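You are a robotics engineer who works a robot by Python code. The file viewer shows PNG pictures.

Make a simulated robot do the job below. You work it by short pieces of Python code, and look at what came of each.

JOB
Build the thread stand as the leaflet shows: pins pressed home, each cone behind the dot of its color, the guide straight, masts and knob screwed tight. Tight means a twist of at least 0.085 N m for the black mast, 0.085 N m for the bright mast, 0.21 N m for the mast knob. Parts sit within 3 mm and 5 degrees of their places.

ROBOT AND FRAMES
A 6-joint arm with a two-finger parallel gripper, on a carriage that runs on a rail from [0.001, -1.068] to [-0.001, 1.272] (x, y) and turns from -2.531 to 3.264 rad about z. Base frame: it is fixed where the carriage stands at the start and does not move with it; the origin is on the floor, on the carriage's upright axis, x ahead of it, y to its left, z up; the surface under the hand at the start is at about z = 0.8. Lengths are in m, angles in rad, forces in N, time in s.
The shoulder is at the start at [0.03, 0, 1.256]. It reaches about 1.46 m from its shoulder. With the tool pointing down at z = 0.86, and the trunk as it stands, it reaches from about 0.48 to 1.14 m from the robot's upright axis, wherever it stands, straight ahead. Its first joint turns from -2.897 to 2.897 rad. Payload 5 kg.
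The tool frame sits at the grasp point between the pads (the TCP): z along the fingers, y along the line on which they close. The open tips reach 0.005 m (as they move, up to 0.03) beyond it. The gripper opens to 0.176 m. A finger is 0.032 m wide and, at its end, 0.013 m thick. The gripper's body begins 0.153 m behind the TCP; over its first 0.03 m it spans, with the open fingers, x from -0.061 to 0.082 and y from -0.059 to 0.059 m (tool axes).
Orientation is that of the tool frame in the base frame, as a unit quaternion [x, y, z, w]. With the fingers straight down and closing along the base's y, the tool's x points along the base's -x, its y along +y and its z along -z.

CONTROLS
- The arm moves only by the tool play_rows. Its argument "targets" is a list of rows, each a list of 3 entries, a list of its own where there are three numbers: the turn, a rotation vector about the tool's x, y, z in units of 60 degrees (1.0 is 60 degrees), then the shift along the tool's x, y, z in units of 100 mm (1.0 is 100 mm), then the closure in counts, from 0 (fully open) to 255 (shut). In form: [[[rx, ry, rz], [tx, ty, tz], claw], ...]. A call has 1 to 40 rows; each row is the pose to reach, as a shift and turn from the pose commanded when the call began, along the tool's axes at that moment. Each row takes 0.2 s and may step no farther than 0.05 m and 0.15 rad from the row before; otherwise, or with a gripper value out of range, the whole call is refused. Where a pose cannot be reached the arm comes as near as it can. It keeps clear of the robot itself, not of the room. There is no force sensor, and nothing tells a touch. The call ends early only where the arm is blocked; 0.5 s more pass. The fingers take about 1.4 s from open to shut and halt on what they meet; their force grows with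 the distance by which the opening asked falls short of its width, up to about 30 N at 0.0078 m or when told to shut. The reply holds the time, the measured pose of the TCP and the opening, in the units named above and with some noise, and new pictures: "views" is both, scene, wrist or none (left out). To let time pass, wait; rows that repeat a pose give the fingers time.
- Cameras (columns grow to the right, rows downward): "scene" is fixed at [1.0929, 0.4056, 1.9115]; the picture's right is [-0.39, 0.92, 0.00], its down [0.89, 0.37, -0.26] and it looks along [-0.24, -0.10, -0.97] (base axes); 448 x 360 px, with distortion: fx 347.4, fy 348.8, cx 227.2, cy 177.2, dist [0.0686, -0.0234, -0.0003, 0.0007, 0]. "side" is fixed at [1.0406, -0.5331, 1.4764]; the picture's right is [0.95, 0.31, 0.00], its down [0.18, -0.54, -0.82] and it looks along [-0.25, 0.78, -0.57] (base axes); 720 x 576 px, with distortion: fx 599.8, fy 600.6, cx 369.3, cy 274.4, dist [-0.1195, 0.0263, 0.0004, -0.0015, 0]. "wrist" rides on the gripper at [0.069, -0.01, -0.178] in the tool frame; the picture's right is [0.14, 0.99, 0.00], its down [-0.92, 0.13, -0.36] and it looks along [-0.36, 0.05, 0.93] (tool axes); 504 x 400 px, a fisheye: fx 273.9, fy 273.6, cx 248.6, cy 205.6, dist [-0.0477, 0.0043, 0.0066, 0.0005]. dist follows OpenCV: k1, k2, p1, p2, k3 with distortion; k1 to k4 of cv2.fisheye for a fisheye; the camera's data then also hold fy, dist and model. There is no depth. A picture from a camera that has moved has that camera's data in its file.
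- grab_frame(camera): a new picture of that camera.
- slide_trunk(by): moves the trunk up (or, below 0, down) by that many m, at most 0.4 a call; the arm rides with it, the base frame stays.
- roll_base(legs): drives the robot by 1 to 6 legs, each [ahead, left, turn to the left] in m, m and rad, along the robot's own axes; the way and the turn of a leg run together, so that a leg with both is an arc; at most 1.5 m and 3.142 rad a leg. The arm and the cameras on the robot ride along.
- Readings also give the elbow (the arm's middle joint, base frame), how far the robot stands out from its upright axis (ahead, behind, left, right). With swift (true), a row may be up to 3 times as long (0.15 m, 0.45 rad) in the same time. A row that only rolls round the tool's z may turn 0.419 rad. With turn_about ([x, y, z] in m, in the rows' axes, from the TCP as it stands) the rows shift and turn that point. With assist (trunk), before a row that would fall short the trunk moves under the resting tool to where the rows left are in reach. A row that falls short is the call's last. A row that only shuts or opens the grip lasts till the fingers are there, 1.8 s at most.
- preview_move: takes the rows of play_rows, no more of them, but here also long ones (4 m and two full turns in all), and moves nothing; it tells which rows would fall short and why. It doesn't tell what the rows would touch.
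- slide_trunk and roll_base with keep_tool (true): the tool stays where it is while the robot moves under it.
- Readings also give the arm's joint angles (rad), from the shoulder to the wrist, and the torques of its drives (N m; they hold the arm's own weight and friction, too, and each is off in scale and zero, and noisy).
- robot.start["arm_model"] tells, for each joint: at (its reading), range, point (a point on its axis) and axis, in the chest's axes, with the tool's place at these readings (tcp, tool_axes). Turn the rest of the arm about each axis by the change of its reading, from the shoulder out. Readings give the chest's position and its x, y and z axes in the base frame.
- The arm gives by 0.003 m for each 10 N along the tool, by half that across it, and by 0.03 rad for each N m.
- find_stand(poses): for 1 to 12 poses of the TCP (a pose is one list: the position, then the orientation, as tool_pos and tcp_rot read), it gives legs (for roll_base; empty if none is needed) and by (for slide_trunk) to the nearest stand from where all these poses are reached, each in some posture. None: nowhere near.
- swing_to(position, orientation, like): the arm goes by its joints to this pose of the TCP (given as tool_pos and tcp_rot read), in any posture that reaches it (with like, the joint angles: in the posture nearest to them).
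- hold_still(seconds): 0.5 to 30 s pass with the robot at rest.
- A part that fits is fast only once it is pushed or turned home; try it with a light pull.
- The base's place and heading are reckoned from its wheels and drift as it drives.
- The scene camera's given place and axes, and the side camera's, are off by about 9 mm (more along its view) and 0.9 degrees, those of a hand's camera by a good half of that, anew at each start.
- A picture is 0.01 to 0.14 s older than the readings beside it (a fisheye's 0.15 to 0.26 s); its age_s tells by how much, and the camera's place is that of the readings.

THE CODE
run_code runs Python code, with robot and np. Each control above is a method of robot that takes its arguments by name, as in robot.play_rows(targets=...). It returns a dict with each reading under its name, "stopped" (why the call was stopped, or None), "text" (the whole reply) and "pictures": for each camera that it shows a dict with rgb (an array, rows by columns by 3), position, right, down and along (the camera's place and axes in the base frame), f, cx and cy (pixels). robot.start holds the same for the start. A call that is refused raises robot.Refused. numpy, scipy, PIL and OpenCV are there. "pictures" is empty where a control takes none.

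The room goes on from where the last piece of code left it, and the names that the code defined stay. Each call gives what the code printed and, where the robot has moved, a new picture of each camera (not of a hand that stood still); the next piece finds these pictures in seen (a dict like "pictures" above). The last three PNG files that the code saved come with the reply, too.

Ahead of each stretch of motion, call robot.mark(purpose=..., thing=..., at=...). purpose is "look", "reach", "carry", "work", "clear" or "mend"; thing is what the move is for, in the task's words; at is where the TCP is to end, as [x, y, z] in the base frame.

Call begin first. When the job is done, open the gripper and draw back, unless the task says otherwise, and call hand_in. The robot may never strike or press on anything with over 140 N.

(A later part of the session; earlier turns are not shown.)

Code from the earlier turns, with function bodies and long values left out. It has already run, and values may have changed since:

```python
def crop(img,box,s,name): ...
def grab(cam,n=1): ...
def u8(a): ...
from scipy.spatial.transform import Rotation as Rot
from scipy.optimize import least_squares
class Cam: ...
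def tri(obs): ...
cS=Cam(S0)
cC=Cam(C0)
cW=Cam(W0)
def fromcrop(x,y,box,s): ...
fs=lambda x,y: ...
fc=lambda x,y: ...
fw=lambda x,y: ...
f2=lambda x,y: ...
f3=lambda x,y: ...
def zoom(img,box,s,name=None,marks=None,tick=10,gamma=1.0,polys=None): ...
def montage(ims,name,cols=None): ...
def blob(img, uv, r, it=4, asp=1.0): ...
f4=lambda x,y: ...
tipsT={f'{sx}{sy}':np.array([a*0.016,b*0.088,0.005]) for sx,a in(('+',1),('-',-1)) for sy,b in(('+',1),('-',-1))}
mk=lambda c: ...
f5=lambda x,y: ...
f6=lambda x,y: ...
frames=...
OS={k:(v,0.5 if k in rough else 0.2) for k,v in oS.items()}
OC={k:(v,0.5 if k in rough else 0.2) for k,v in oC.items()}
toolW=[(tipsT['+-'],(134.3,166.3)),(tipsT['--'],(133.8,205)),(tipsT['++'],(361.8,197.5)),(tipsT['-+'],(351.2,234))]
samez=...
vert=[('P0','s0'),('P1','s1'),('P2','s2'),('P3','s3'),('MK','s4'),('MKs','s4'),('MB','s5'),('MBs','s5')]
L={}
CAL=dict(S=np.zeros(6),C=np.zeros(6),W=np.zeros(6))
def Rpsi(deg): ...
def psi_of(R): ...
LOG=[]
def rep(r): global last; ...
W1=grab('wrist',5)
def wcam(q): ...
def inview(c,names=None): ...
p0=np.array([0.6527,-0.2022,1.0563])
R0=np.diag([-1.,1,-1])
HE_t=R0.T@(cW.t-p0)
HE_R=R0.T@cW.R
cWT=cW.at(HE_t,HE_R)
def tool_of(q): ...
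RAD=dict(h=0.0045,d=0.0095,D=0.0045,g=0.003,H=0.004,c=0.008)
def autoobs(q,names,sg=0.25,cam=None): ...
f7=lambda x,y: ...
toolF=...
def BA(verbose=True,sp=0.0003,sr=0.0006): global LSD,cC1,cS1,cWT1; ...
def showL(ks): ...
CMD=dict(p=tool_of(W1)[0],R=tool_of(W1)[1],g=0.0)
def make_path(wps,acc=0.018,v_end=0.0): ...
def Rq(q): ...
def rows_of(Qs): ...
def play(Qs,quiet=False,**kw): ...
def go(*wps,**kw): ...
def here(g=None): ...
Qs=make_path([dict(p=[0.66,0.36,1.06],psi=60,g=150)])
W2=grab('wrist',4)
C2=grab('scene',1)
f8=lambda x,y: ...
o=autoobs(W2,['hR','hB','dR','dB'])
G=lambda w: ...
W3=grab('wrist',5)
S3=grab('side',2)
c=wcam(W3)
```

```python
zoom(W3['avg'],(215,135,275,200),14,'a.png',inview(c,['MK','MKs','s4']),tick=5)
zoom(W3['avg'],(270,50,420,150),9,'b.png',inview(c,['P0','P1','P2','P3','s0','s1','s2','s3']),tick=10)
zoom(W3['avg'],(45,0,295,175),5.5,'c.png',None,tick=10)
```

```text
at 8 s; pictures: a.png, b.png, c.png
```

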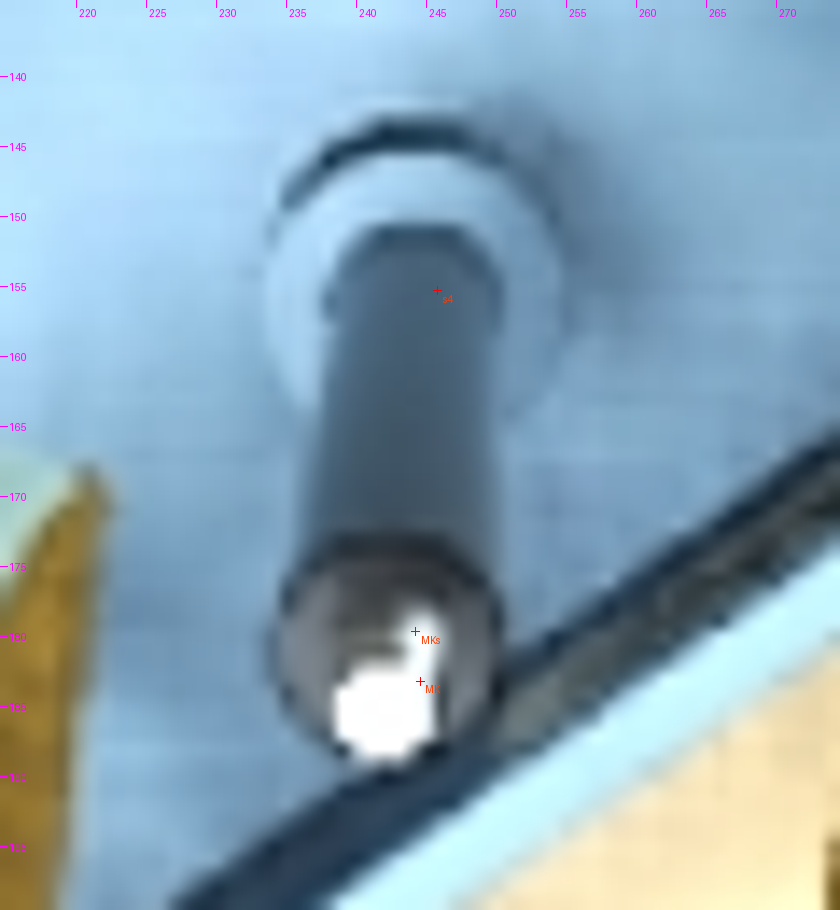

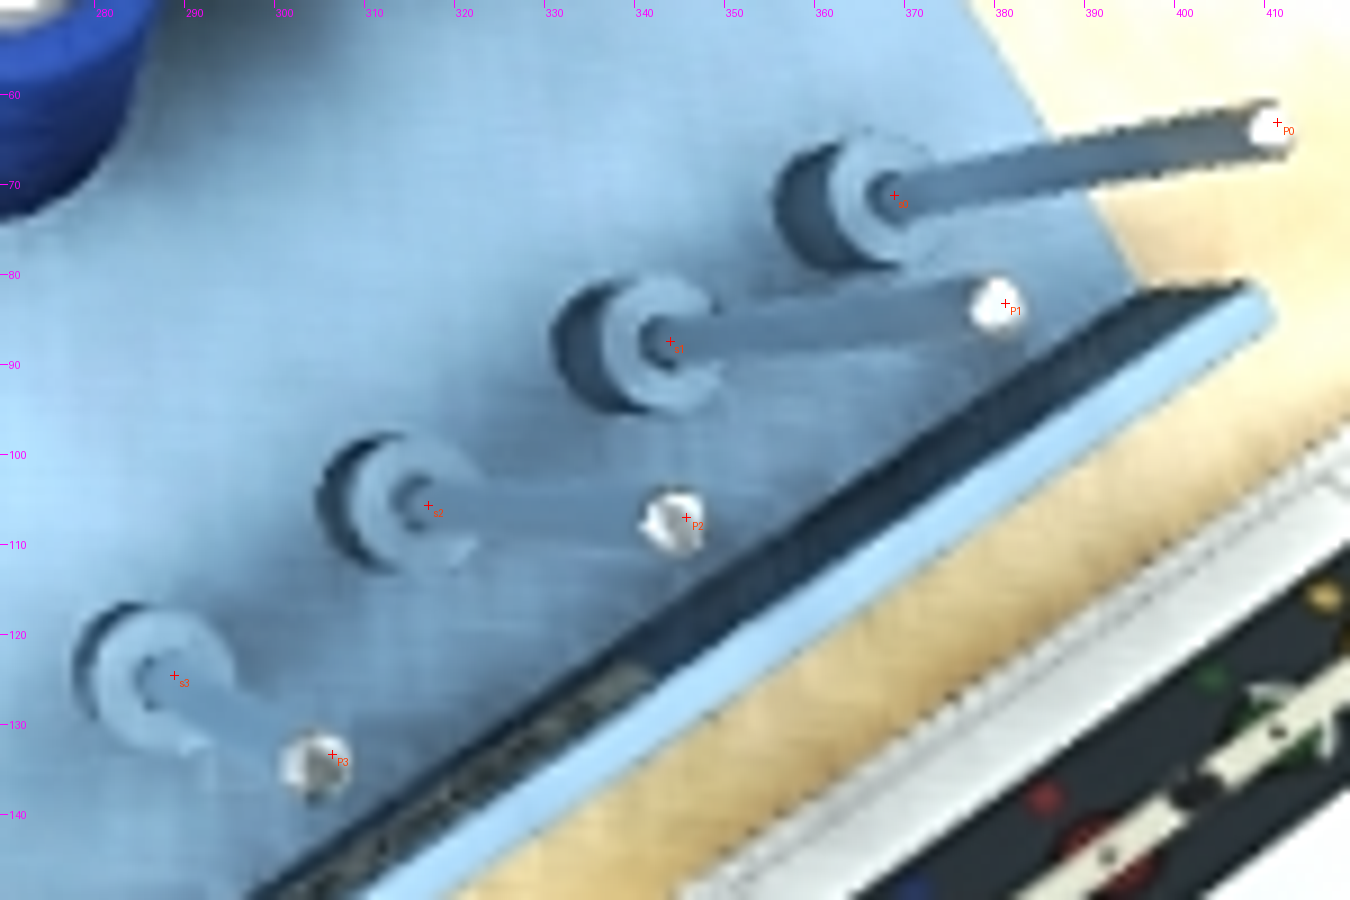

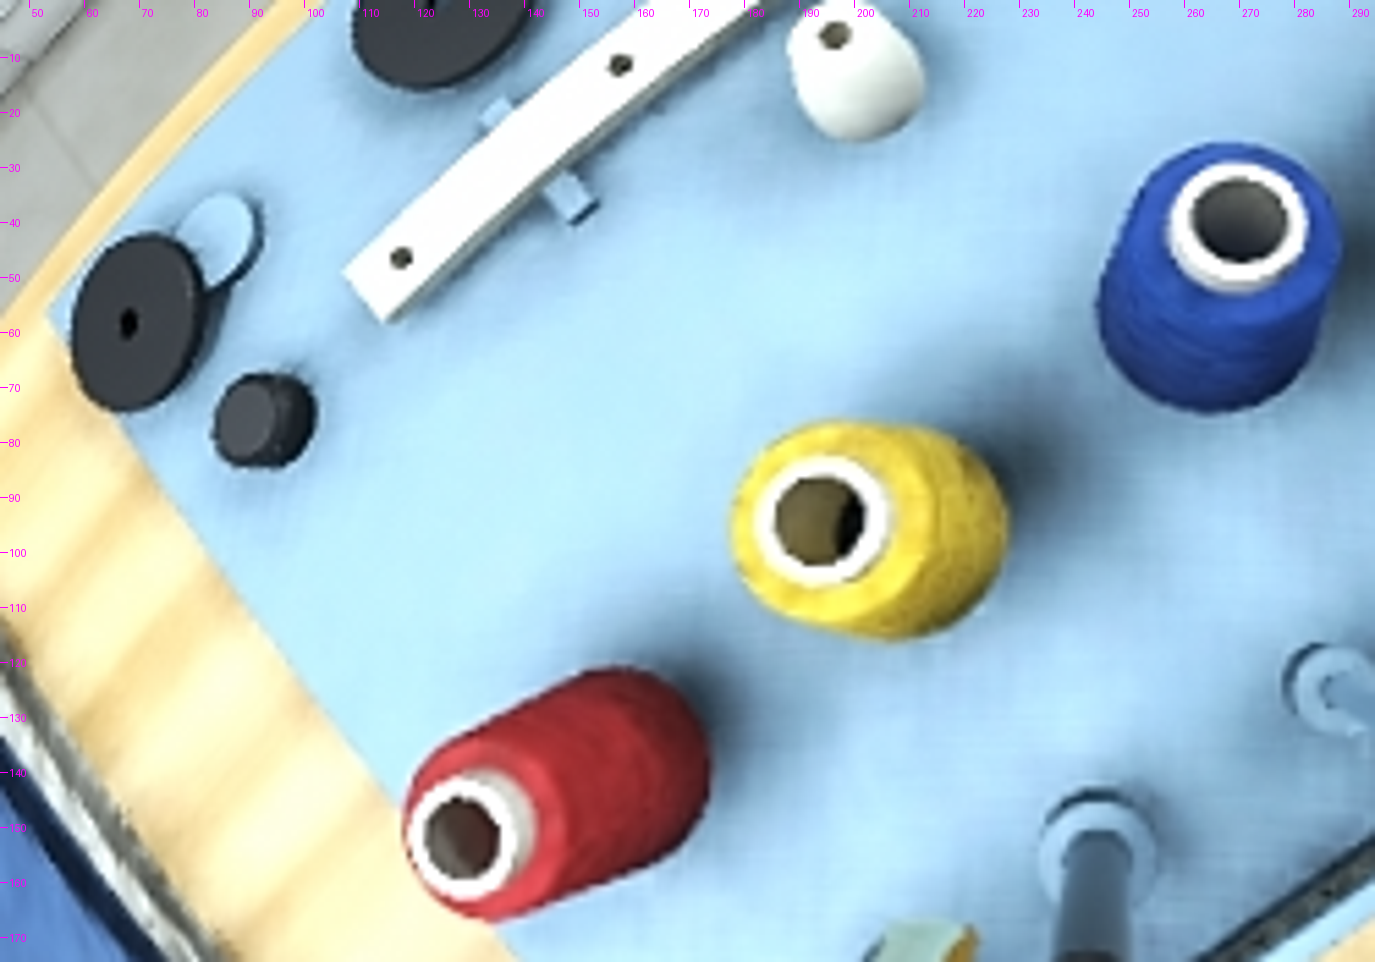

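```python
fa=lambda x,y:fromcrop(x,y,(215,135),14); fb=lambda x,y:fromcrop(x,y,(270,50),9); fcc=lambda x,y:fromcrop(x,y,(45,0),5.5)
o={'MK':(fa(384,712),0.25),'MKs':(fa(388,657),0.25),'s4':(fa(414,303),0.4)}
o.update({k:(fb(*v),0.35) for k,v in dict(P0=(1272,128),P1=(998,303),P2=(676,521),P3=(317,766),s0=(888,197),s1=(665,343),s2=(418,505),s3=(165,681)).items()})
o.update({k:(fcc(*v),0.3) for k,v in dict(cB=(1240,221),cY=(820,521),cR=(462,838),H2=(835,35),g3=(621,65),g4=(401,258),D3=(129,322)).items()})
o.update({k:(fcc(*v),0.7) for k,v in dict(K=(246,421),T1=(49,315)).items()})
o['L1']=(f8(1036,451),0.8); o['L2']=(f8(1404,940),1.0)
frames['f3']=dict(cam=Cam(W3),obs=o); BA(); showL('hY hB stud MK MKs s4 P0 P1 P2 P3 T0 D0')
def tool_pt(obs,pt,Rt):
    X,e=tri(obs); return Rt.T@(X-pt),e
pt,Rt=tool_of(W3); c=wcam(W3); fS=lambda x,y:fromcrop(x,y,(270,60),6)
for nm,a,b in [('tip+x-y',f8(666,508),fS(447,466)),('tip+x+y',f8(836,531),fS(340,484)),('knuckle1 -y',f8(568,541),fS(492,337)),('knuckle2 -y',f8(498,624),fS(492,196)),('knuckle1 +y',f8(930,590),fS(290,373)),('knuckle2 +y',f8(999,688),fS(281,229))]:
    print(nm,tool_pt([(c,a),(cS1,b)],pt,Rt))
```

```text
cost 69.08485533559892 n 295
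S [0.0025 0.0039 0.0056 0.0024 0.0045 0.0037] +- [0.0017 0.0011 0.0017 0.001  0.0014 0.0013]
C [-0.0046  0.0036  0.     -0.0117 -0.0065 -0.0118] +- [0.0028 0.0031 0.0016 0.0027 0.0024 0.0014]
W [ 0.0032  0.0019 -0.0058  0.0013 -0.0046 -0.0038] +- [0.0005 0.0005 0.0007 0.0011 0.0011 0.0013]
S 51 rms 0.19 [] 
C 51 rms 0.33 [] 
f0 18 rms 0.46 [] [-1.23 -0.13 -0.12  0.05  0.2  -0.05]
f1 24 rms 0.28 [] [ 0.2   0.1  -0.03 -0.05 -0.23 -0.3 ]
f2 22 rms 0.32 [] [-0.09 -0.06  0.16 -0.19  0.04  0.07]
f3 22 rms 0.18 [] [-0.01 -0.03  0.01  0.05  0.13  0.23]
toolW [[-0.7, 0.2], [-0.3, 0.5], [-1.0, -0.1], [-1.0, -0.0]]
toolF [[-0.1, 0.4], [-0.5, 0.3], [0.4, -1.1], [0.8, -0.4], [0.3, -0.1]]
hY [ 0.6475 -0.1002  0.8182] [0.7 0.6 0.8]
hB [0.8443 0.0845 0.8182] [0.7 0.6 0.8]
stud [ 0.7458 -0.0069  0.8313] [0.8 0.8 1.2]
MK [0.6031 0.5961 0.9705] [0.6 0.6 1.5]
MKs [0.6032 0.5961 0.9577] [0.6 0.6 1.5]
s4 [0.6037 0.596  0.8311] [0.6 0.7 1.7]
P0 [0.6035 0.3714 0.9484] [0.4 0.5 0.8]
P1 [0.6035 0.4211 0.9485] [0.4 0.5 0.8]
P2 [0.6032 0.4712 0.9485] [0.5 0.5 0.9]
P3 [0.6033 0.521  0.9484] [0.5 0.5 0.9]
T0 [0.9721 0.322  0.8053] [1.  1.3 1.3]
D0 [0.7043 0.22   0.8051] [0.6 0.8 1.4]
tip+x-y (array([ 0.0149, -0.0213,  0.0304]), [array([1.03, 0.68]), array([0.47, 0.02])])
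tip+x+y (array([0.0166, 0.0228, 0.0281]), [array([-1.05, -0.86]), array([-0.51, -0.12])])
knuckle1 -y (array([ 0.0162, -0.0388, -0.0143]), [array([1.12, 0.66]), array([ 0.41, -0.02])])
knuckle2 -y (array([ 0.0163, -0.0398, -0.0642]), [array([1.9 , 1.04]), array([ 0.52, -0.05])])
knuckle1 +y (array([ 0.0175,  0.0397, -0.0153]), [array([-1.03, -0.96]), array([-0.43, -0.17])])
knuckle2 +y (array([ 0.0184,  0.041 , -0.0658]), [array([-1.37, -1.48]), array([-0.45, -0.26])])
at 8 s; pictures: none, as the robot has not moved
```

```python
def pose():
    q=robot.grab_frame(camera='wrist')['pictures']['wrist']; return tool_of(q)
def st(q=None):
    pt,Rt=tool_of(q) if q is not None else pose()
    print('act',pt,'err mm',((pt-CMD['p'])*1000).round(1),'rot err mrad',(Rot.from_matrix(Rt@CMD['R'].T).as_rotvec()*1000).round(1)); return pt,Rt
robot.mark(purpose='reach',thing='black mast',at=[0.6035,0.597,0.953])
r=go(dict(p=[0.6036,0.5970,0.995],r=0.015),dict(p=[0.6036,0.5970,0.953],g=G(0.030),v=0.025))
W4=grab('wrist',4); pt,Rt=st(W4); c=wcam(W4)
print('mast in tool',Rt.T@(L['MKs']-pt))
zoom(W4['avg'],(150,110,350,300),6,'a.png',inview(c,['MK','MKs','s4']),tick=10)
```

```text
4 rows; cmd [0.6036 0.597  0.953 ] psi 135.0
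t 9.2 stop None pos [0.6029, 0.5986, 0.9535] psi 135.23 zax [-0.0029  0.0034 -1.    ] w 0.0297
   q [-0.543, 0.728, 0.0, 2.061, 0.007, 0.354, -1.824] tau [4.11, -48.05, 2.57, -10.68, 0.21, 0.04, -1.42] chest [-0.0005, 0.2497, 1.2567]
act [0.6028 0.5956 0.9532] err mm [-0.8 -1.4  0.2] rot err mrad [1.6 0.6 3.7]
mast in tool [-0.0001 -0.0007 -0.0045]
at 9 s; pictures: scene, wrist, side, a.png
```

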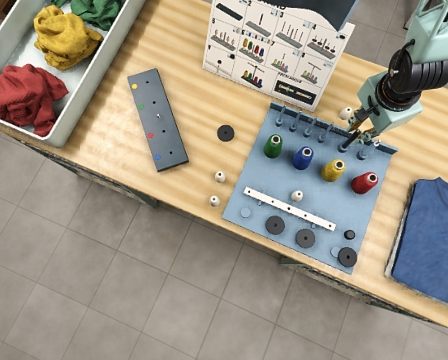

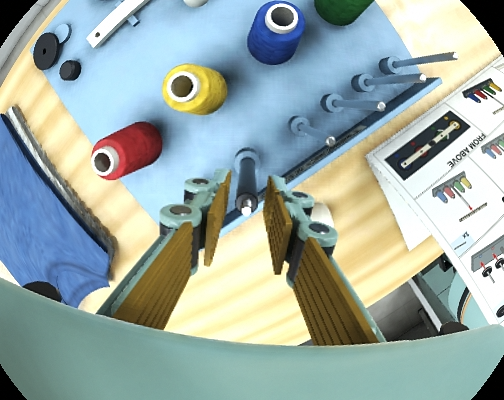

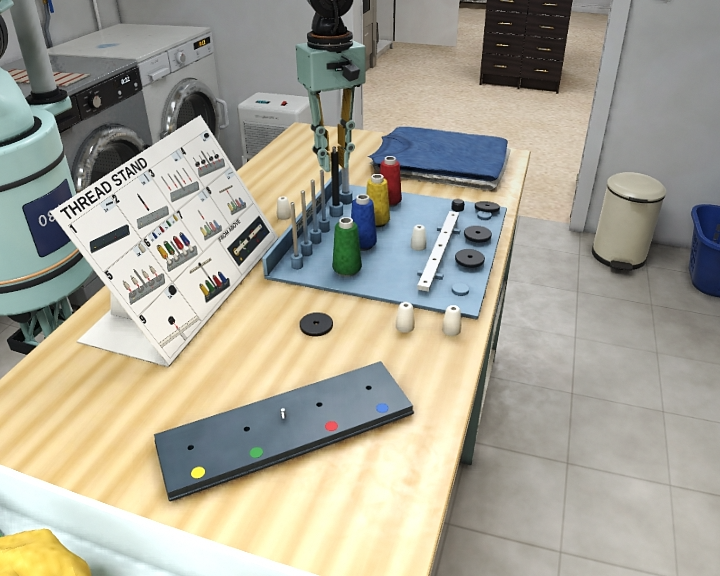

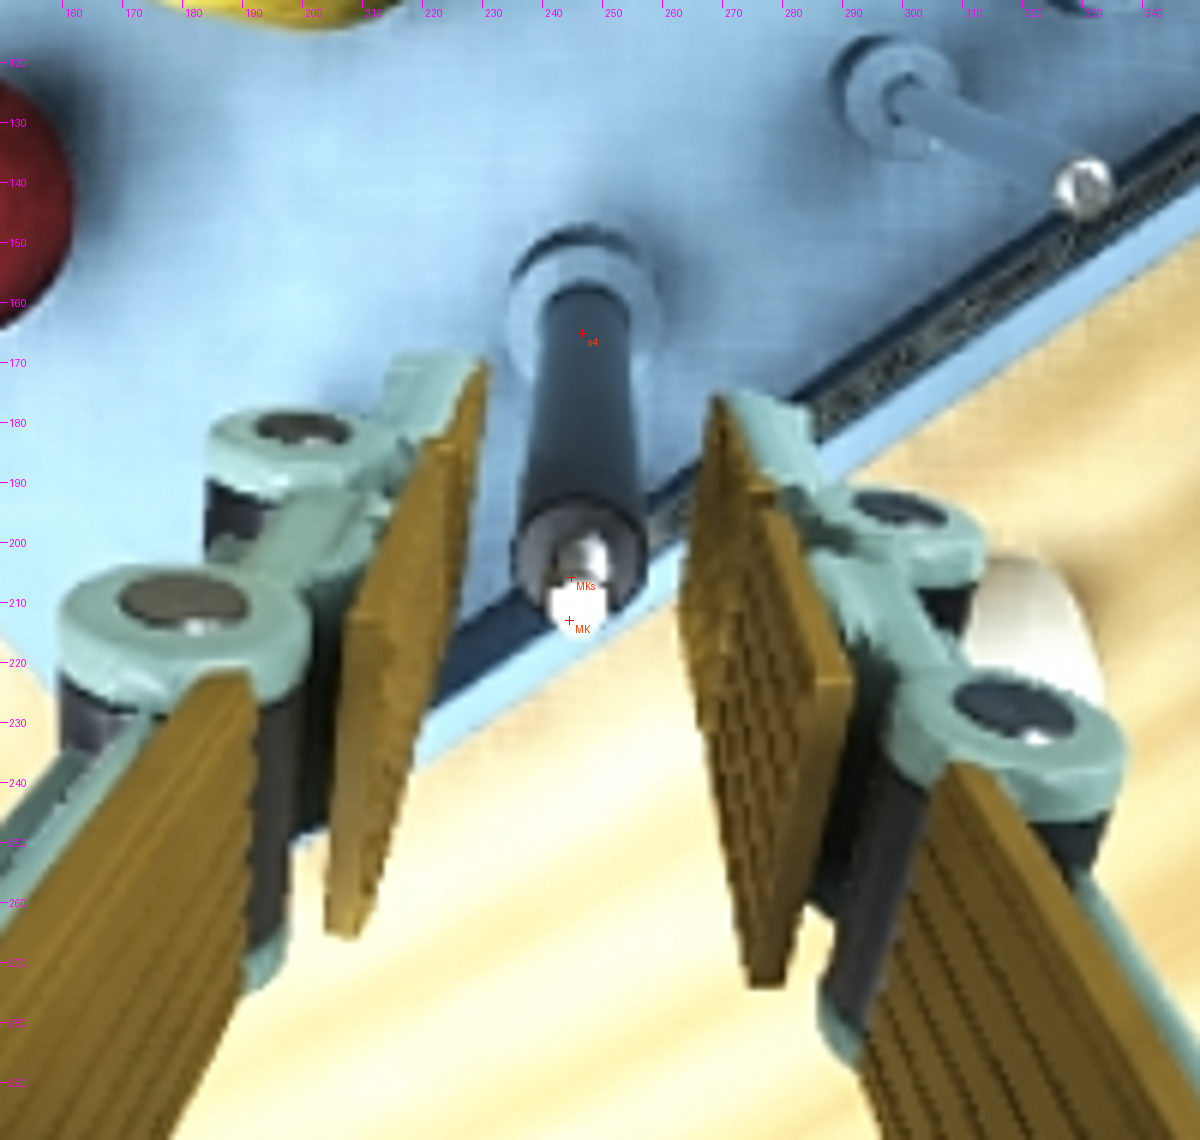

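```python
AM=robot.start['arm_model']
def FK(q,chest=(0,0.2497,1.2565)):
    p=np.array(AM['tcp']);R=np.array(AM['tool_axes']).T
    for j in range(6,-1,-1):
        a=np.array(AM['axis'][j]); 
        if np.linalg.norm(a)<.5: continue
        M=Rot.from_rotvec(a/np.linalg.norm(a)*(q[j]-AM['at'][j])).as_matrix(); o=np.array(AM['point'][j]); p=o+M@(p-o); R=M@R
    return p+chest,R
fd=lambda x,y:fromcrop(x,y,(150,110),6)
o={'MK':(fd(577,609),0.3),'MKs':(fd(580,563),0.3),'P3':(fd(1084,187),0.3),'s3':(fd(903,100),0.4),'s4':(fd(586,323),0.5)}
c=wcam(W4)
for k in ('cB','cY','cR'): o[k]=(blob(W4['avg'],c.proj(L[k]),13),0.4)
o.update(autoobs(W4,['g4'],0.3)); o['D3']=(blob(W4['avg'],c.proj(L['D3']),4),0.4)
for k in ('P1','P2'): o[k]=(blob(W4['avg'],c.proj(L[k]),6),0.5)
frames['f4']=dict(cam=Cam(W4),obs=o); BA(sp=0.001,sr=0.002)
zoom(W4['avg'],(20,0,480,230),3.2,'a.png',{k:v[0] for k,v in o.items()},tick=20)
def fit_tool(c):
    Rt=c.R@cWT1.R.T; return c.t-Rt@cWT1.t,Rt
for lg,f in zip(LOG,['f1','f2','f3','f4']):
    a=FK(lg['joint angles']); b=tool_of(frames[f]['cam']); d=fit_tool(frames[f]['fit'])
    print(f,'read',np.array(lg['tool_pos']),Rot.from_quat(lg['tcp_rot']).as_matrix()[:2,2],'FK',a[0],a[1][:2,2],'cam',b[0],b[1][:2,2],'fit',d[0],d[1][:2,2])
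print(tool_of(seen['wrist']), seen['wrist']['age_s'])
```

```text
cost 78.76695998925408 n 319
S [0.0022 0.0045 0.0062 0.0026 0.0049 0.0044] +- [0.0023 0.0014 0.0025 0.0011 0.0018 0.0016]
C [-0.0056  0.003   0.0008 -0.0122 -0.006  -0.0112] +- [0.0031 0.0032 0.0023 0.0028 0.0025 0.002 ]
W [ 0.0027  0.0019 -0.0054  0.0012 -0.0041 -0.0031] +- [0.0006 0.0005 0.0008 0.0015 0.0016 0.002 ]
S 51 rms 0.19 [] 
C 51 rms 0.32 [] 
f0 18 rms 0.46 [] [-1.33  0.14 -0.64  0.46  0.74 -0.49]
f1 24 rms 0.26 [] [ 0.16  0.53 -0.22 -1.18 -0.55 -1.17]
f2 22 rms 0.34 [] [-0.06 -0.29  0.53 -0.74  0.55  0.19]
f3 22 rms 0.20 [] [ 0.26 -0.86  0.04  0.28  0.03  1.27]
f4 12 rms 0.47 [('P1', [-1.1, 1.8])] [-0.41  0.68  0.46  0.03  0.91 -0.47]
toolW [[-0.5, 0.2], [-0.1, 0.6], [-0.4, -0.1], [-0.5, -0.1]]
toolF [[-0.0, 0.4], [-0.4, 0.3], [0.5, -1.0], [0.8, -0.4], [0.4, 0.0]]
f1 read [0.6523 0.0475 1.0575] [0. 0.] FK [0.6527 0.047  1.0564] [ 0.     -0.0016] cam [0.6517 0.0486 1.0562] [-0.0013 -0.0023] fit [0.6519 0.0492 1.056 ] [-0.0008 -0.0034]
f2 read [0.6347 0.2813 1.0489] [-0.0017 -0.001 ] FK [0.6352 0.2803 1.0496] [-0.0014 -0.0009] cam [0.635  0.2802 1.0487] [-0.0006 -0.001 ] fit [0.6349 0.2799 1.0492] [-0.0012 -0.0017]
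f3 read [0.6041 0.5917 1.0247] [-0.0012 -0.0082] FK [0.6044 0.5915 1.0248] [-0.0006 -0.0057] cam [0.6029 0.5912 1.025 ] [-0.0005 -0.0041] fit [0.6032 0.5904 1.025 ] [-0.0005 -0.0038]
f4 read [0.6029 0.5986 0.9535] [-0.0029  0.0034] FK [0.6032 0.5966 0.9525] [-0.0025  0.0013] cam [0.6028 0.5956 0.9532] [-0.0006  0.0016] fit [0.6023 0.5963 0.9537] [-0.0015  0.0016]
(array([0.6028, 0.5956, 0.9532]), array([[ 0.7097, -0.7045, -0.0006],
       [-0.7045, -0.7097,  0.0016],
       [-0.0016, -0.0007, -1.    ]])) 0.249
at 9 s; pictures: a.png
```

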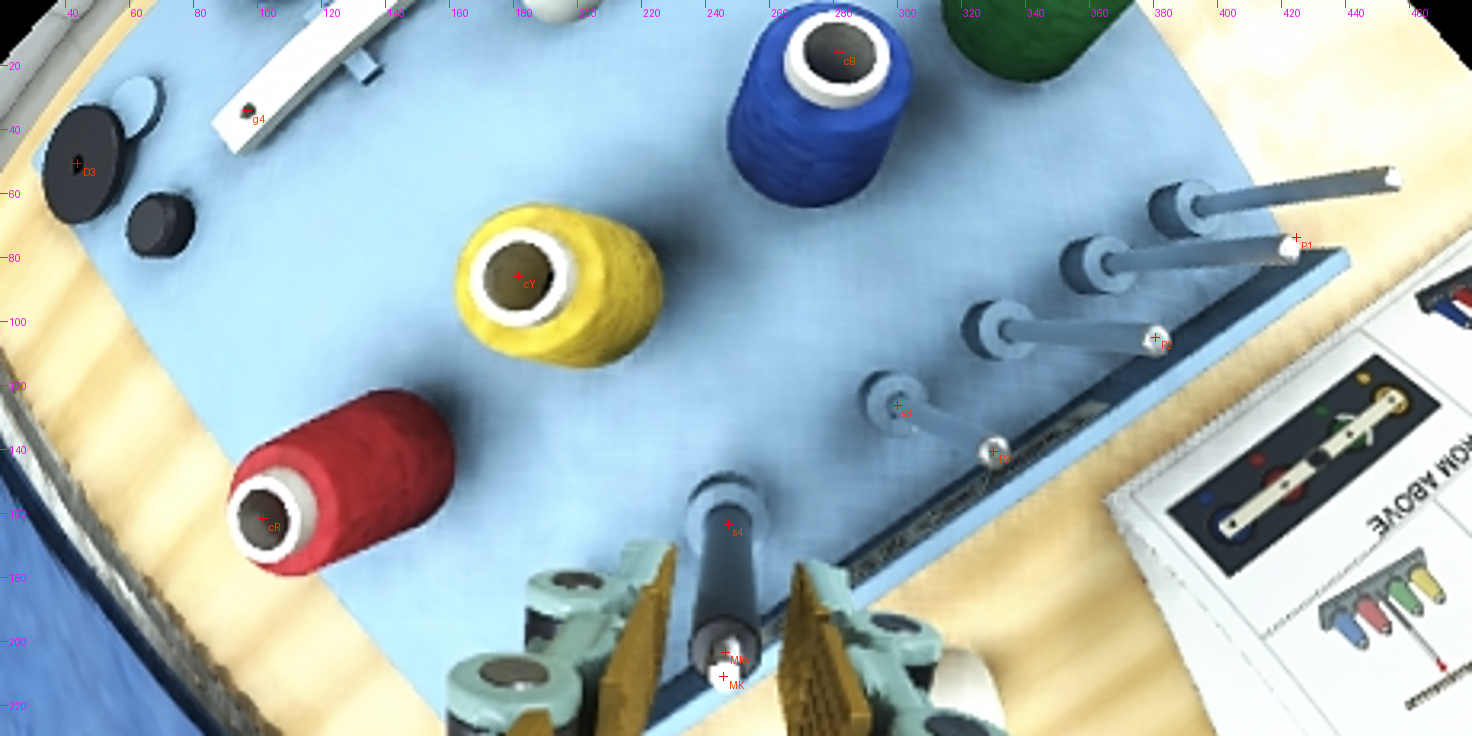

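```python
def blend(lg,q):
    a=FK(lg['joint angles'],np.array([0,0.2497,lg['chest position'][2] if abs(lg['chest position'][2]-1.2565)>0.002 else 1.2565])); b=tool_of(q); c=(np.array(lg['tool_pos']),Rot.from_quat(lg['tcp_rot']).as_matrix())
    p=0.5*a[0]+0.25*b[0]+0.25*c[0]; R=Rot.from_matrix([a[1],b[1],c[1]]).mean(weights=[.5,.35,.15]).as_matrix(); return p,R
for lg,f,q in zip(LOG,['f1','f2','f3','f4'],[W1,W2,W3,W4]):
    p,R=blend(lg,q); frames[f]['cam']=cWT.at(p+R@HE_t,R@HE_R); q['T']=(p,R)
del frames['f4']['obs']['P1']
BA(sp=0.0005,sr=0.0012); showL('hY hB stud MK MKs s4 P0 T0')
def snap(n=4):
    q=grab('wrist',n); q['T']=blend(LOG[-1],q); p,R=q['T']; q['cam']=cWT.at(p+R@HE_t,R@HE_R)
    print('act',p,'err mm',((p-CMD['p'])*1000).round(1),'rot err mrad',(Rot.from_matrix(R@CMD['R'].T).as_rotvec()*1000).round(1))
    return q
def wcam(q):
    p,R=q['T']; return cWT1.at(p+R@cWT1.t,R@cWT1.R)
print('mast in tool',cWT1.onz(frames['f4']['obs']['MKs'][0],W4['T'][0][2]-L['MKs'][2]),cWT1.onz(frames['f4']['obs']['MK'][0],W4['T'][0][2]-L['MK'][2]))
r=play([here(255)])
W5=snap()
zoom(W5['avg'],(190,130,310,250),8,'a.png',inview(wcam(W5),['MK','MKs','s4']),tick=10)
```

```text
cost 74.55805883107408 n 317
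S [0.0023 0.0046 0.0036 0.0022 0.0055 0.0046] +- [0.0018 0.0012 0.002  0.001  0.0015 0.0014]
C [-0.005   0.0037 -0.0018 -0.0125 -0.007  -0.0104] +- [0.0029 0.0032 0.0018 0.0027 0.0024 0.0016]
W [ 0.0029  0.002  -0.0058  0.002  -0.0048 -0.0029] +- [0.0005 0.0005 0.0008 0.0012 0.0013 0.0016]
S 51 rms 0.19 [] 
C 51 rms 0.32 [] 
f0 18 rms 0.46 [] [-0.97 -1.06 -0.16  0.41  0.24 -0.56]
f1 24 rms 0.27 [] [-0.    0.59 -0.33 -0.36 -0.12  0.29]
f2 22 rms 0.34 [] [ 0.27 -0.47  0.21 -0.77 -0.15 -0.8 ]
f3 22 rms 0.21 [] [-0.24 -0.14 -0.19  0.78  0.11  0.72]
f4 11 rms 0.17 [] [ 0.03  0.19  0.55 -0.63  0.54 -0.31]
toolW [[-0.4, 0.3], [0.1, 0.7], [-0.7, -0.1], [-0.7, -0.1]]
toolF [[-0.1, 0.3], [-0.5, 0.2], [0.7, -1.3], [0.8, -0.3], [0.4, 0.1]]
hY [ 0.6478 -0.1012  0.8177] [0.8 0.9 0.9]
hB [0.8452 0.0834 0.8177] [0.8 0.7 0.9]
stud [ 0.7464 -0.008   0.831 ] [0.9 1.  1.3]
MK [0.6042 0.5963 0.9704] [0.6 0.6 1.4]
MKs [0.6042 0.5962 0.9571] [0.6 0.6 1.5]
s4 [0.6048 0.596  0.8304] [0.6 0.7 1.8]
P0 [0.6044 0.3714 0.948 ] [0.5 0.6 0.9]
T0 [0.9735 0.3213 0.8045] [1.1 1.3 1.4]
mast in tool [ 0.0018 -0.0001 -0.0042] [ 0.0014 -0.0003 -0.0175]
1 rows; cmd [0.6036 0.597  0.953 ] psi 135.0
t 9.9 stop None pos [0.6032, 0.5989, 0.9539] psi 135.23 zax [-0.0029  0.0034 -1.    ] w 0.0161
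   q [-0.543, 0.726, 0.0, 2.061, 0.007, 0.354, -1.824] tau [3.87, -48.59, 2.16, -10.52, 0.2, 0.01, -1.3] chest [-0.0002, 0.2498, 1.2566]
act [0.6034 0.5971 0.9538] err mm [-0.2  0.1  0.8] rot err mrad [2.2 1.1 4. ]
at 10 s; pictures: scene, wrist, side, a.png
```

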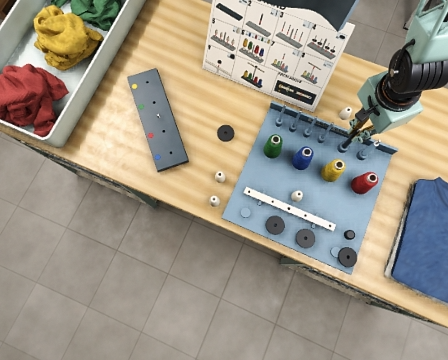

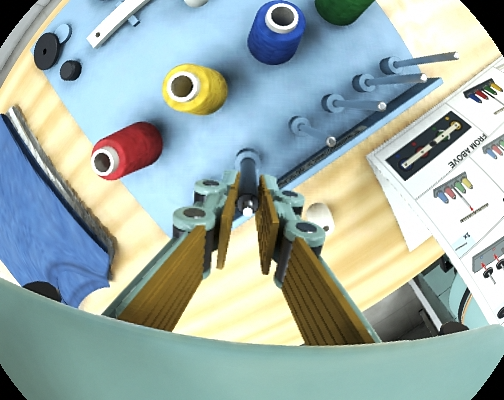

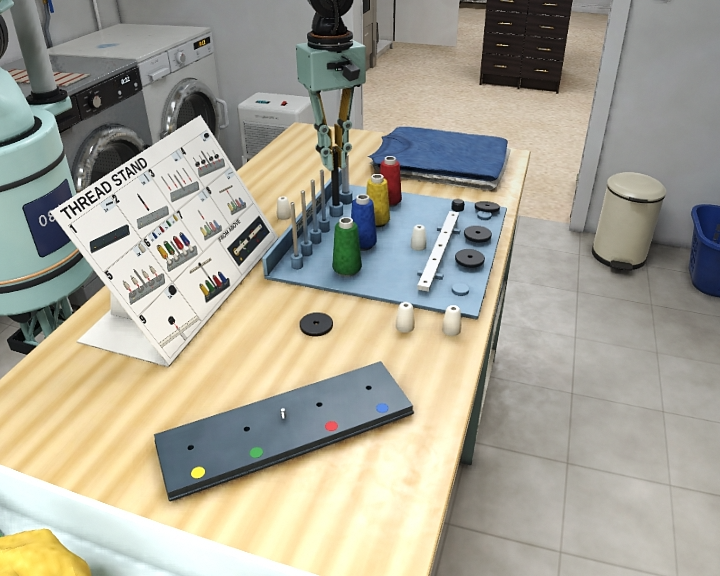

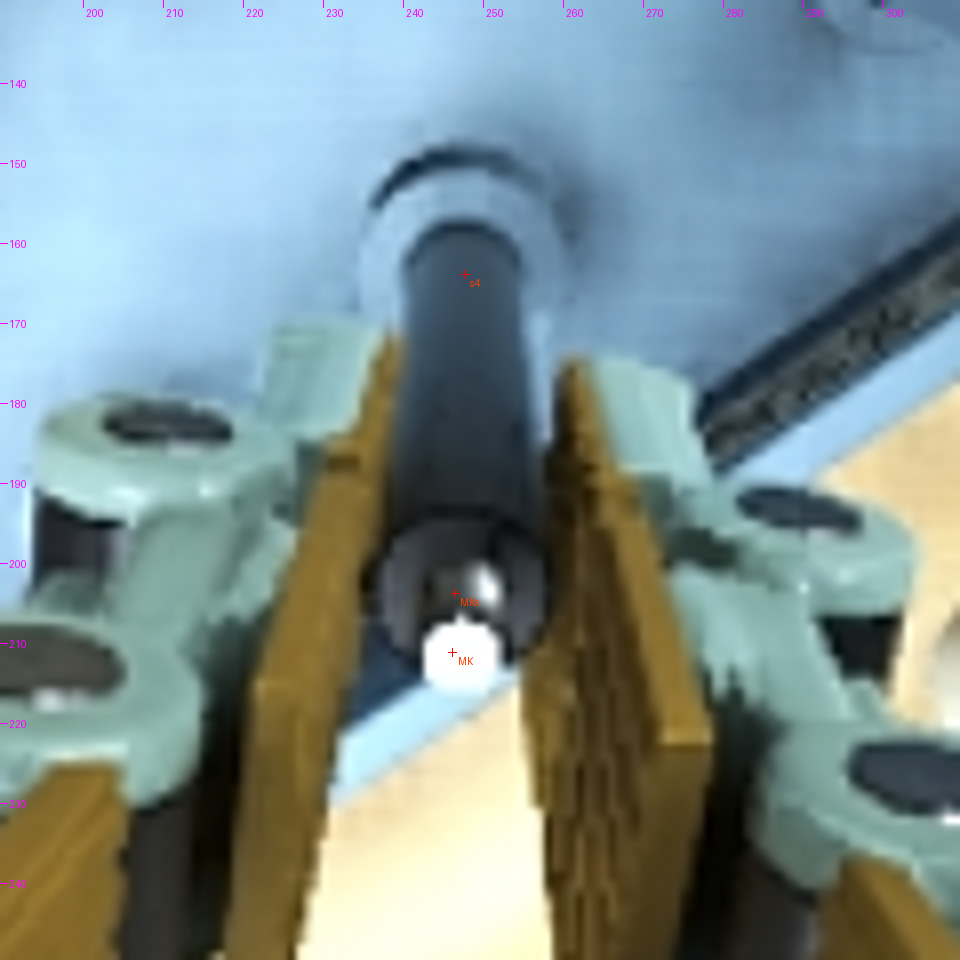

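```python
def stud_xy(): return (L['hY']+L['hG']+L['hR']+L['hB'])/4
sx=stud_xy(); print(sx,L['stud'])
robot.mark(purpose='carry',thing='black mast',at=[sx[0],sx[1],1.005])
off=Rpsi(143)@np.array([0.0015,0,0])
wps=[dict(p=[0.6036,0.5970,0.99],v=0.02,r=0.005),dict(p=[0.6036,0.5970,1.125],r=0.07),dict(p=[0.70,0.28,1.125],psi=139,r=0.1),dict(p=[sx[0]-off[0],sx[1]-off[1],1.07],psi=143,r=0.04),dict(p=[sx[0]-off[0],sx[1]-off[1],1.005],v=0.03)]
Qs=make_path(wps); print(Qs[:,:3].round(3).tolist()); print(robot.preview_move(targets=rows_of(Qs))['text'])
```

```text
[ 0.7465 -0.0089  0.8177] [ 0.7464 -0.008   0.831 ]
[[0.604, 0.597, 0.968], [0.604, 0.597, 0.988], [0.604, 0.597, 1.018], [0.604, 0.597, 1.062], [0.608, 0.583, 1.105], [0.619, 0.545, 1.124], [0.633, 0.502, 1.125], [0.646, 0.458, 1.125], [0.659, 0.414, 1.125], [0.672, 0.371, 1.125], [0.685, 0.327, 1.124], [0.696, 0.283, 1.121], [0.705, 0.239, 1.116], [0.713, 0.195, 1.109], [0.72, 0.15, 1.1], [0.727, 0.106, 1.092], [0.734, 0.062, 1.083], [0.741, 0.018, 1.074], [0.745, -0.007, 1.045], [0.745, -0.008, 1.017], [0.745, -0.008, 1.005]]
every row is in reach
at 10 s; pictures: scene, wrist, side
```

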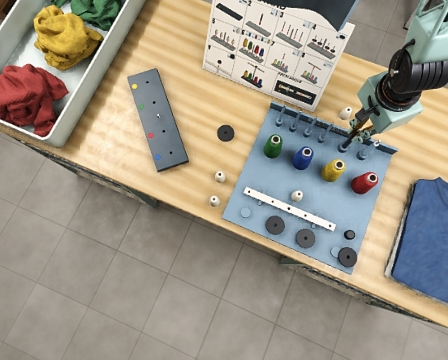

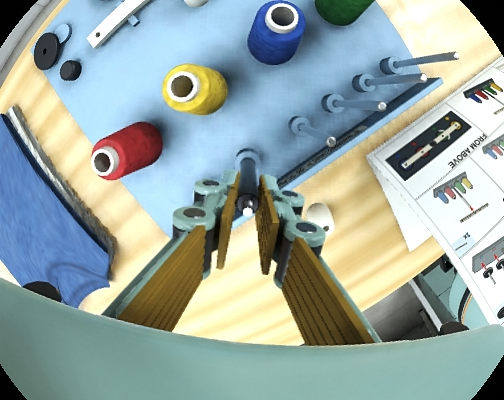

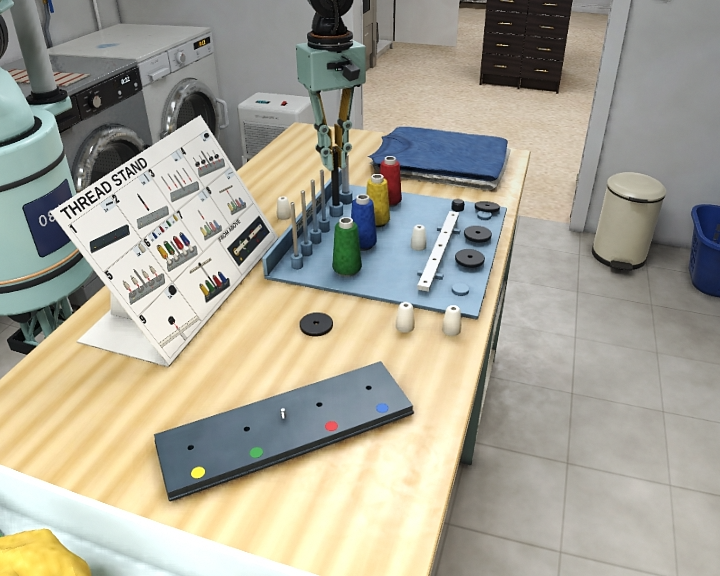

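```python
r=play(Qs)
W6=snap(5); S6=grab('side',3); C6=grab('scene',2)
c=wcam(W6)
zoom(W6['avg'],(90,60,400,260),4.8,'a.png',inview(c),tick=10)
zoom(S6['avg'],(220,220,340,440),6,'b.png',{k:cS1.proj(L[k]) for k in ('stud','hG','hR')})
```

```text
21 rows; cmd [ 0.7453 -0.008   1.005 ] psi 143.0
t 14.7 stop None pos [0.745, -0.0072, 1.0054] psi 143.17 zax [ 0.0019 -0.0006 -1.    ] w 0.0161
   q [0.347, 0.731, 0.0, 1.84, 0.002, 0.569, -2.847] tau [3.69, -53.11, 2.16, -13.13, 0.16, -0.08, -1.31] chest [0.0, 0.2497, 1.2566]
act [ 0.7449 -0.0083  1.0049] err mm [-0.4 -0.4 -0.1] rot err mrad [ 1.  -2.4  2.6]
at 15 s; pictures: scene, wrist, side, a.png, b.png
```

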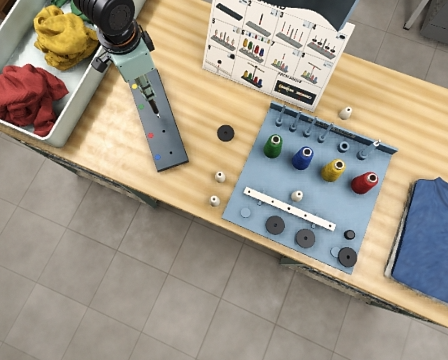

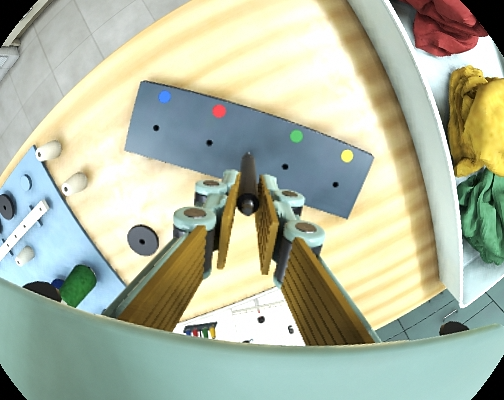

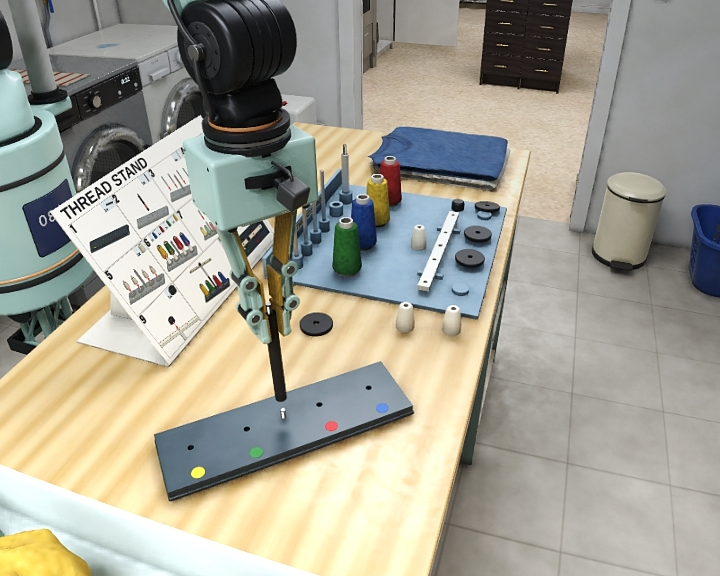

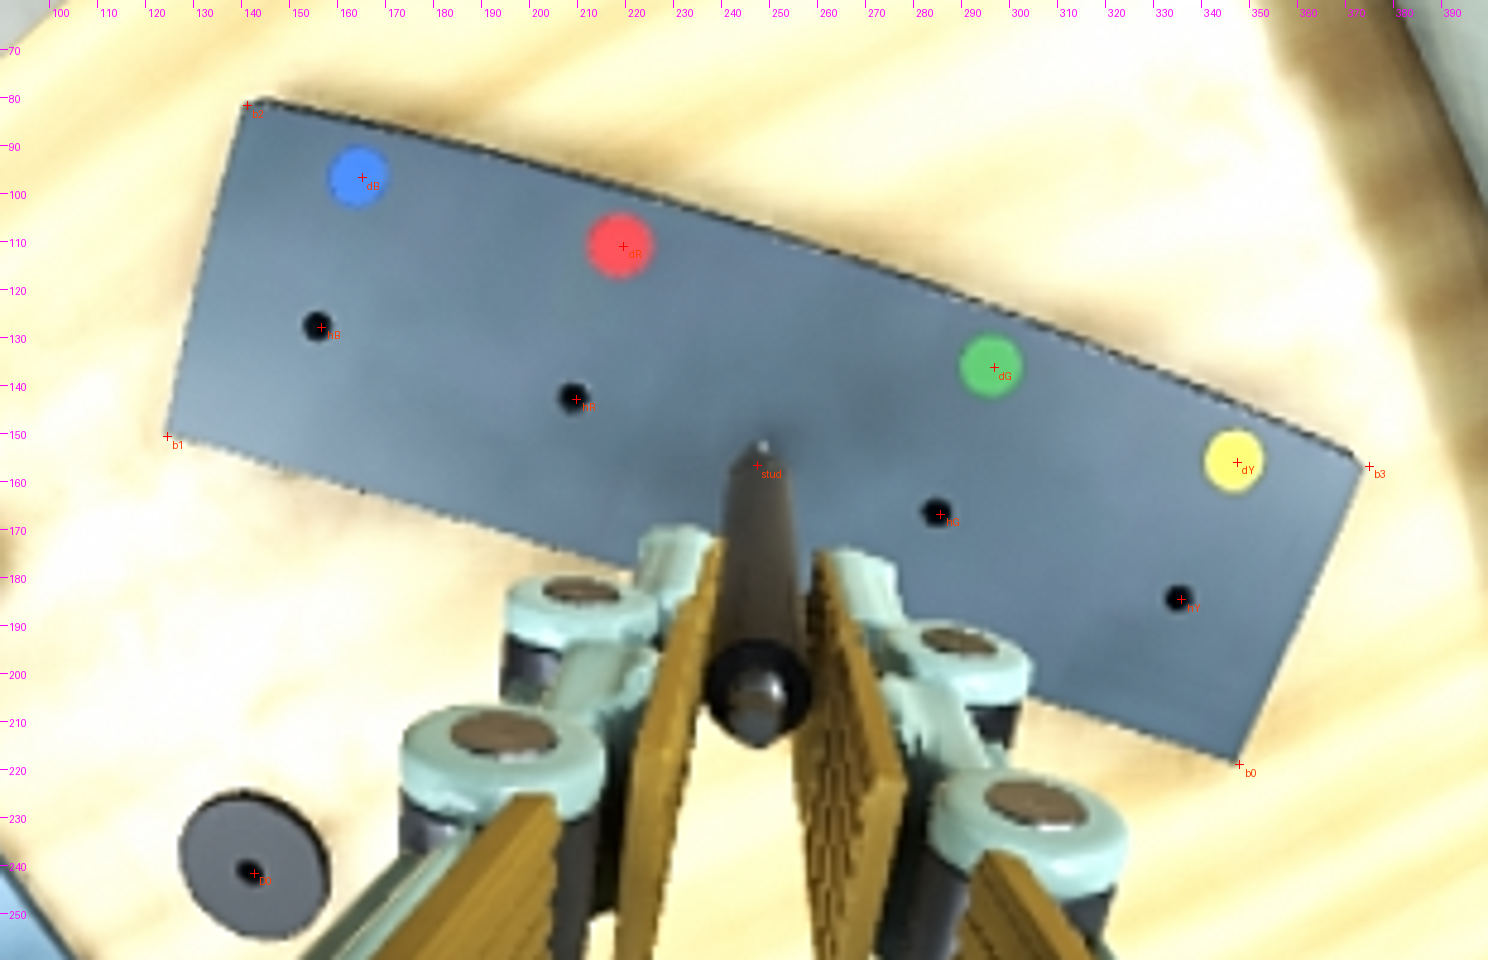

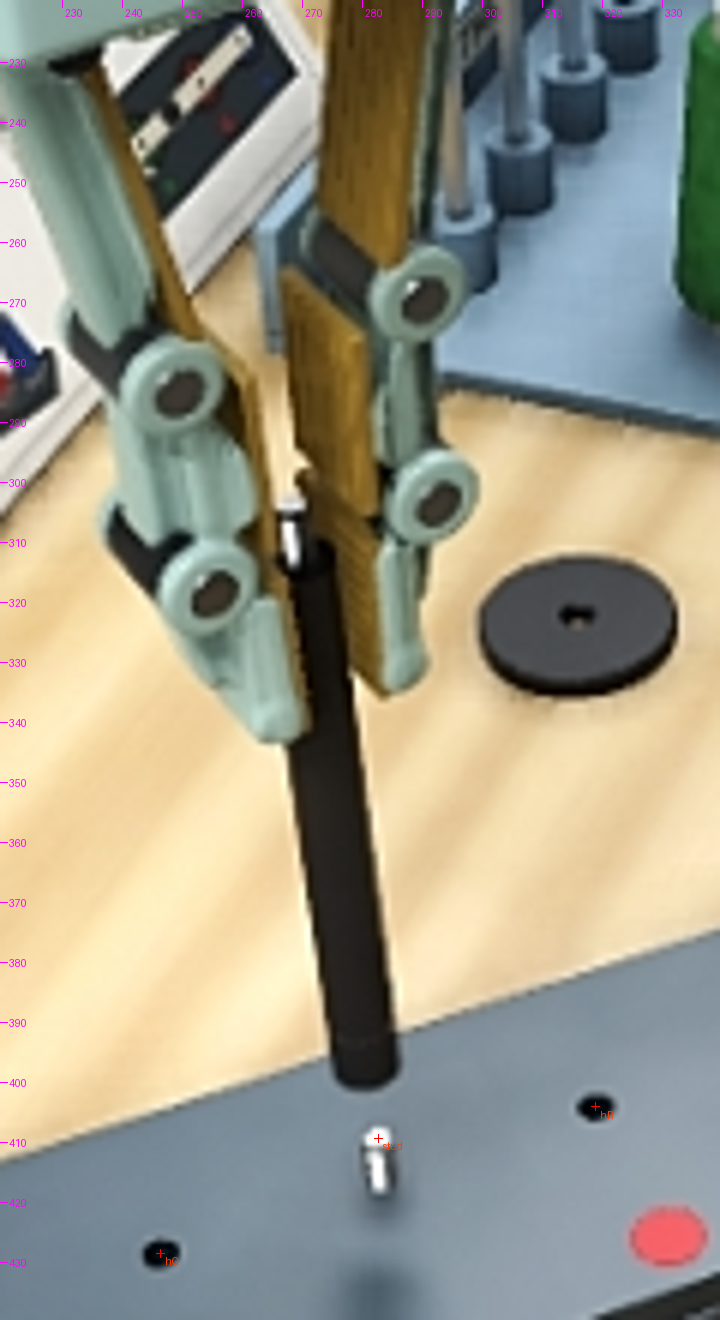

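```python
o=autoobs(W6,['hY','hG','hR','hB','dY','dG','dR','dB'],0.15); o.update(autoobs(W6,['H0','H1'],0.5))
frames['f6']=dict(cam=W6['cam'],obs=o)
BA(sp=0.0005,sr=0.0012); showL('hY hG hR hB dY dG dR dB stud MKs T0')
# knuckle caps: symmetric about the tool's y=0 plane
fe=lambda x,y:fromcrop(x,y,(90,60),4.8); fe2=lambda x,y:fromcrop(x,y,(220,220),6)
kn=[(blob(W6['avg'],fe(582,590),11,asp=0.45),blob(W6['avg'],fe(959,641),11,asp=0.45)),(blob(W6['avg'],fe(503,735),14,asp=0.55),blob(W6['avg'],fe(1037,802),14,asp=0.55))]
ks=[(fe2(435,502),fe2(213,593)),(fe2(424,298),fe2(177,391))]
c=frames['f6']['fit']; pt,Rt=fit_tool(c)
for (a,b),(a2,b2) in zip(kn,ks):
    print(tool_pt([(c,a),(cS1,a2)],pt,Rt),tool_pt([(c,b),(cS1,b2)],pt,Rt))
def circ(X,r,ax=(0,0,1),n=40):
    ax=np.array(ax,float); e1=np.cross(ax,[0,1,0.01]);e1/=np.linalg.norm(e1);e2=np.cross(ax,e1);t=np.linspace(0,2*np.pi,n+1)[:,None]
    return X+r*(np.cos(t)*e1+np.sin(t)*e2)
def rod_polys(c,A,B,r,r2=None):
    r2=r if r2 is None else r2
    ax=(B-A)/np.linalg.norm(B-A); n=np.cross(ax,c.t-A); n/=np.linalg.norm(n); s=np.linspace(0,1,8)[:,None]
    return [c.proj(circ(A,r,ax)),c.proj(circ(B,r2,ax))]+[c.proj(A+(B-A)*s+sg*n*(r+(r2-r)*s)) for sg in(1,-1)]
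A=pt+Rt@[0.0015,0,-0.0042];B=pt+Rt@[0.0015,0,0.148]
print(A,B,stud_xy())
montage([zoom(W6['avg'],(225,140,270,225),14,None,None,5,0.7),zoom(W6['avg'],(225,140,270,225),14,None,None,5,0.7,rod_polys(c,A,B,0.008)+[c.proj(circ(stud_xy(),0.003))])],'a.png')
montage([zoom(S6['avg'],(250,295,305,425),9,None,None,10,0.7,rod_polys(cS1,A,B,0.008)+rod_polys(cS1,stud_xy(),stud_xy()+[0,0,0.0135],0.003)),zoom(C6['avg'],(135,75,175,130),20,None,None,10,0.7,rod_polys(cC1,A,B,0.008))],'b.png')
```

```text
cost 76.11965339514602 n 337
S [0.0034 0.0042 0.0043 0.0021 0.0046 0.0036] +- [0.0014 0.0011 0.0014 0.001  0.0012 0.0011]
C [-0.0039  0.0039 -0.0013 -0.0125 -0.0075 -0.0117] +- [0.0028 0.0031 0.0014 0.0027 0.0024 0.0011]
W [ 0.003   0.0021 -0.0056  0.0018 -0.0043 -0.004 ] +- [0.0005 0.0005 0.0007 0.0012 0.0011 0.0011]
S 51 rms 0.19 [] 
C 51 rms 0.32 [] 
f0 18 rms 0.45 [] [-0.46 -0.73 -0.21  0.35  0.31 -0.34]
f1 24 rms 0.27 [] [ 0.09  0.74 -0.32 -0.32 -0.19  0.46]
f2 22 rms 0.34 [] [ 0.36 -0.5   0.23 -0.9  -0.28 -0.68]
f3 22 rms 0.21 [] [-0.23 -0.1  -0.14  0.83 -0.02  0.74]
f4 11 rms 0.17 [] [ 0.02  0.23  0.62 -0.59  0.44 -0.29]
f6 10 rms 0.05 [] [-0.23 -0.18 -0.08 -0.28  0.39 -0.2 ]
toolW [[-0.6, -0.1], [-0.2, 0.3], [-0.7, -0.2], [-0.8, -0.2]]
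toolF [[-0.2, 0.3], [-0.6, 0.3], [0.4, -1.2], [0.8, -0.4], [0.4, -0.0]]
hY [ 0.6484 -0.1008  0.8177] [0.5 0.5 0.8]
hG [ 0.7068 -0.046   0.8177] [0.5 0.5 0.8]
hR [0.7869 0.0293 0.8177] [0.4 0.5 0.8]
hB [0.8455 0.0841 0.8177] [0.5 0.5 0.8]
dY [ 0.6798 -0.1343  0.8178] [0.5 0.6 0.8]
dG [ 0.7382 -0.0796  0.8178] [0.5 0.5 0.9]
dR [ 0.8186 -0.0043  0.8179] [0.5 0.5 0.9]
dB [0.8769 0.0506 0.8178] [0.5 0.5 0.9]
stud [ 0.7468 -0.0075  0.831 ] [0.7 0.8 1.2]
MKs [0.6039 0.5963 0.9571] [0.6 0.6 1.5]
T0 [0.9734 0.322  0.8046] [0.9 1.2 1.3]
(array([ 0.0168, -0.0252, -0.0156]), [array([-0.13, -0.09]), array([-0.08,  0.  ])]) (array([ 0.0179,  0.0264, -0.0164]), [array([-0.29, -0.32]), array([-0.23, -0.06])])
(array([ 0.0175, -0.0263, -0.0662]), [array([-0.73, -0.54]), array([-0.36,  0.  ])]) (array([ 0.0169,  0.0273, -0.0657]), [array([-0.17, -0.24]), array([-0.11, -0.05])])
[ 0.7458 -0.0094  1.009 ] [ 0.7461 -0.0093  0.8568] [ 0.7469 -0.0083  0.8177]
at 15 s; pictures: a.png, b.png
```

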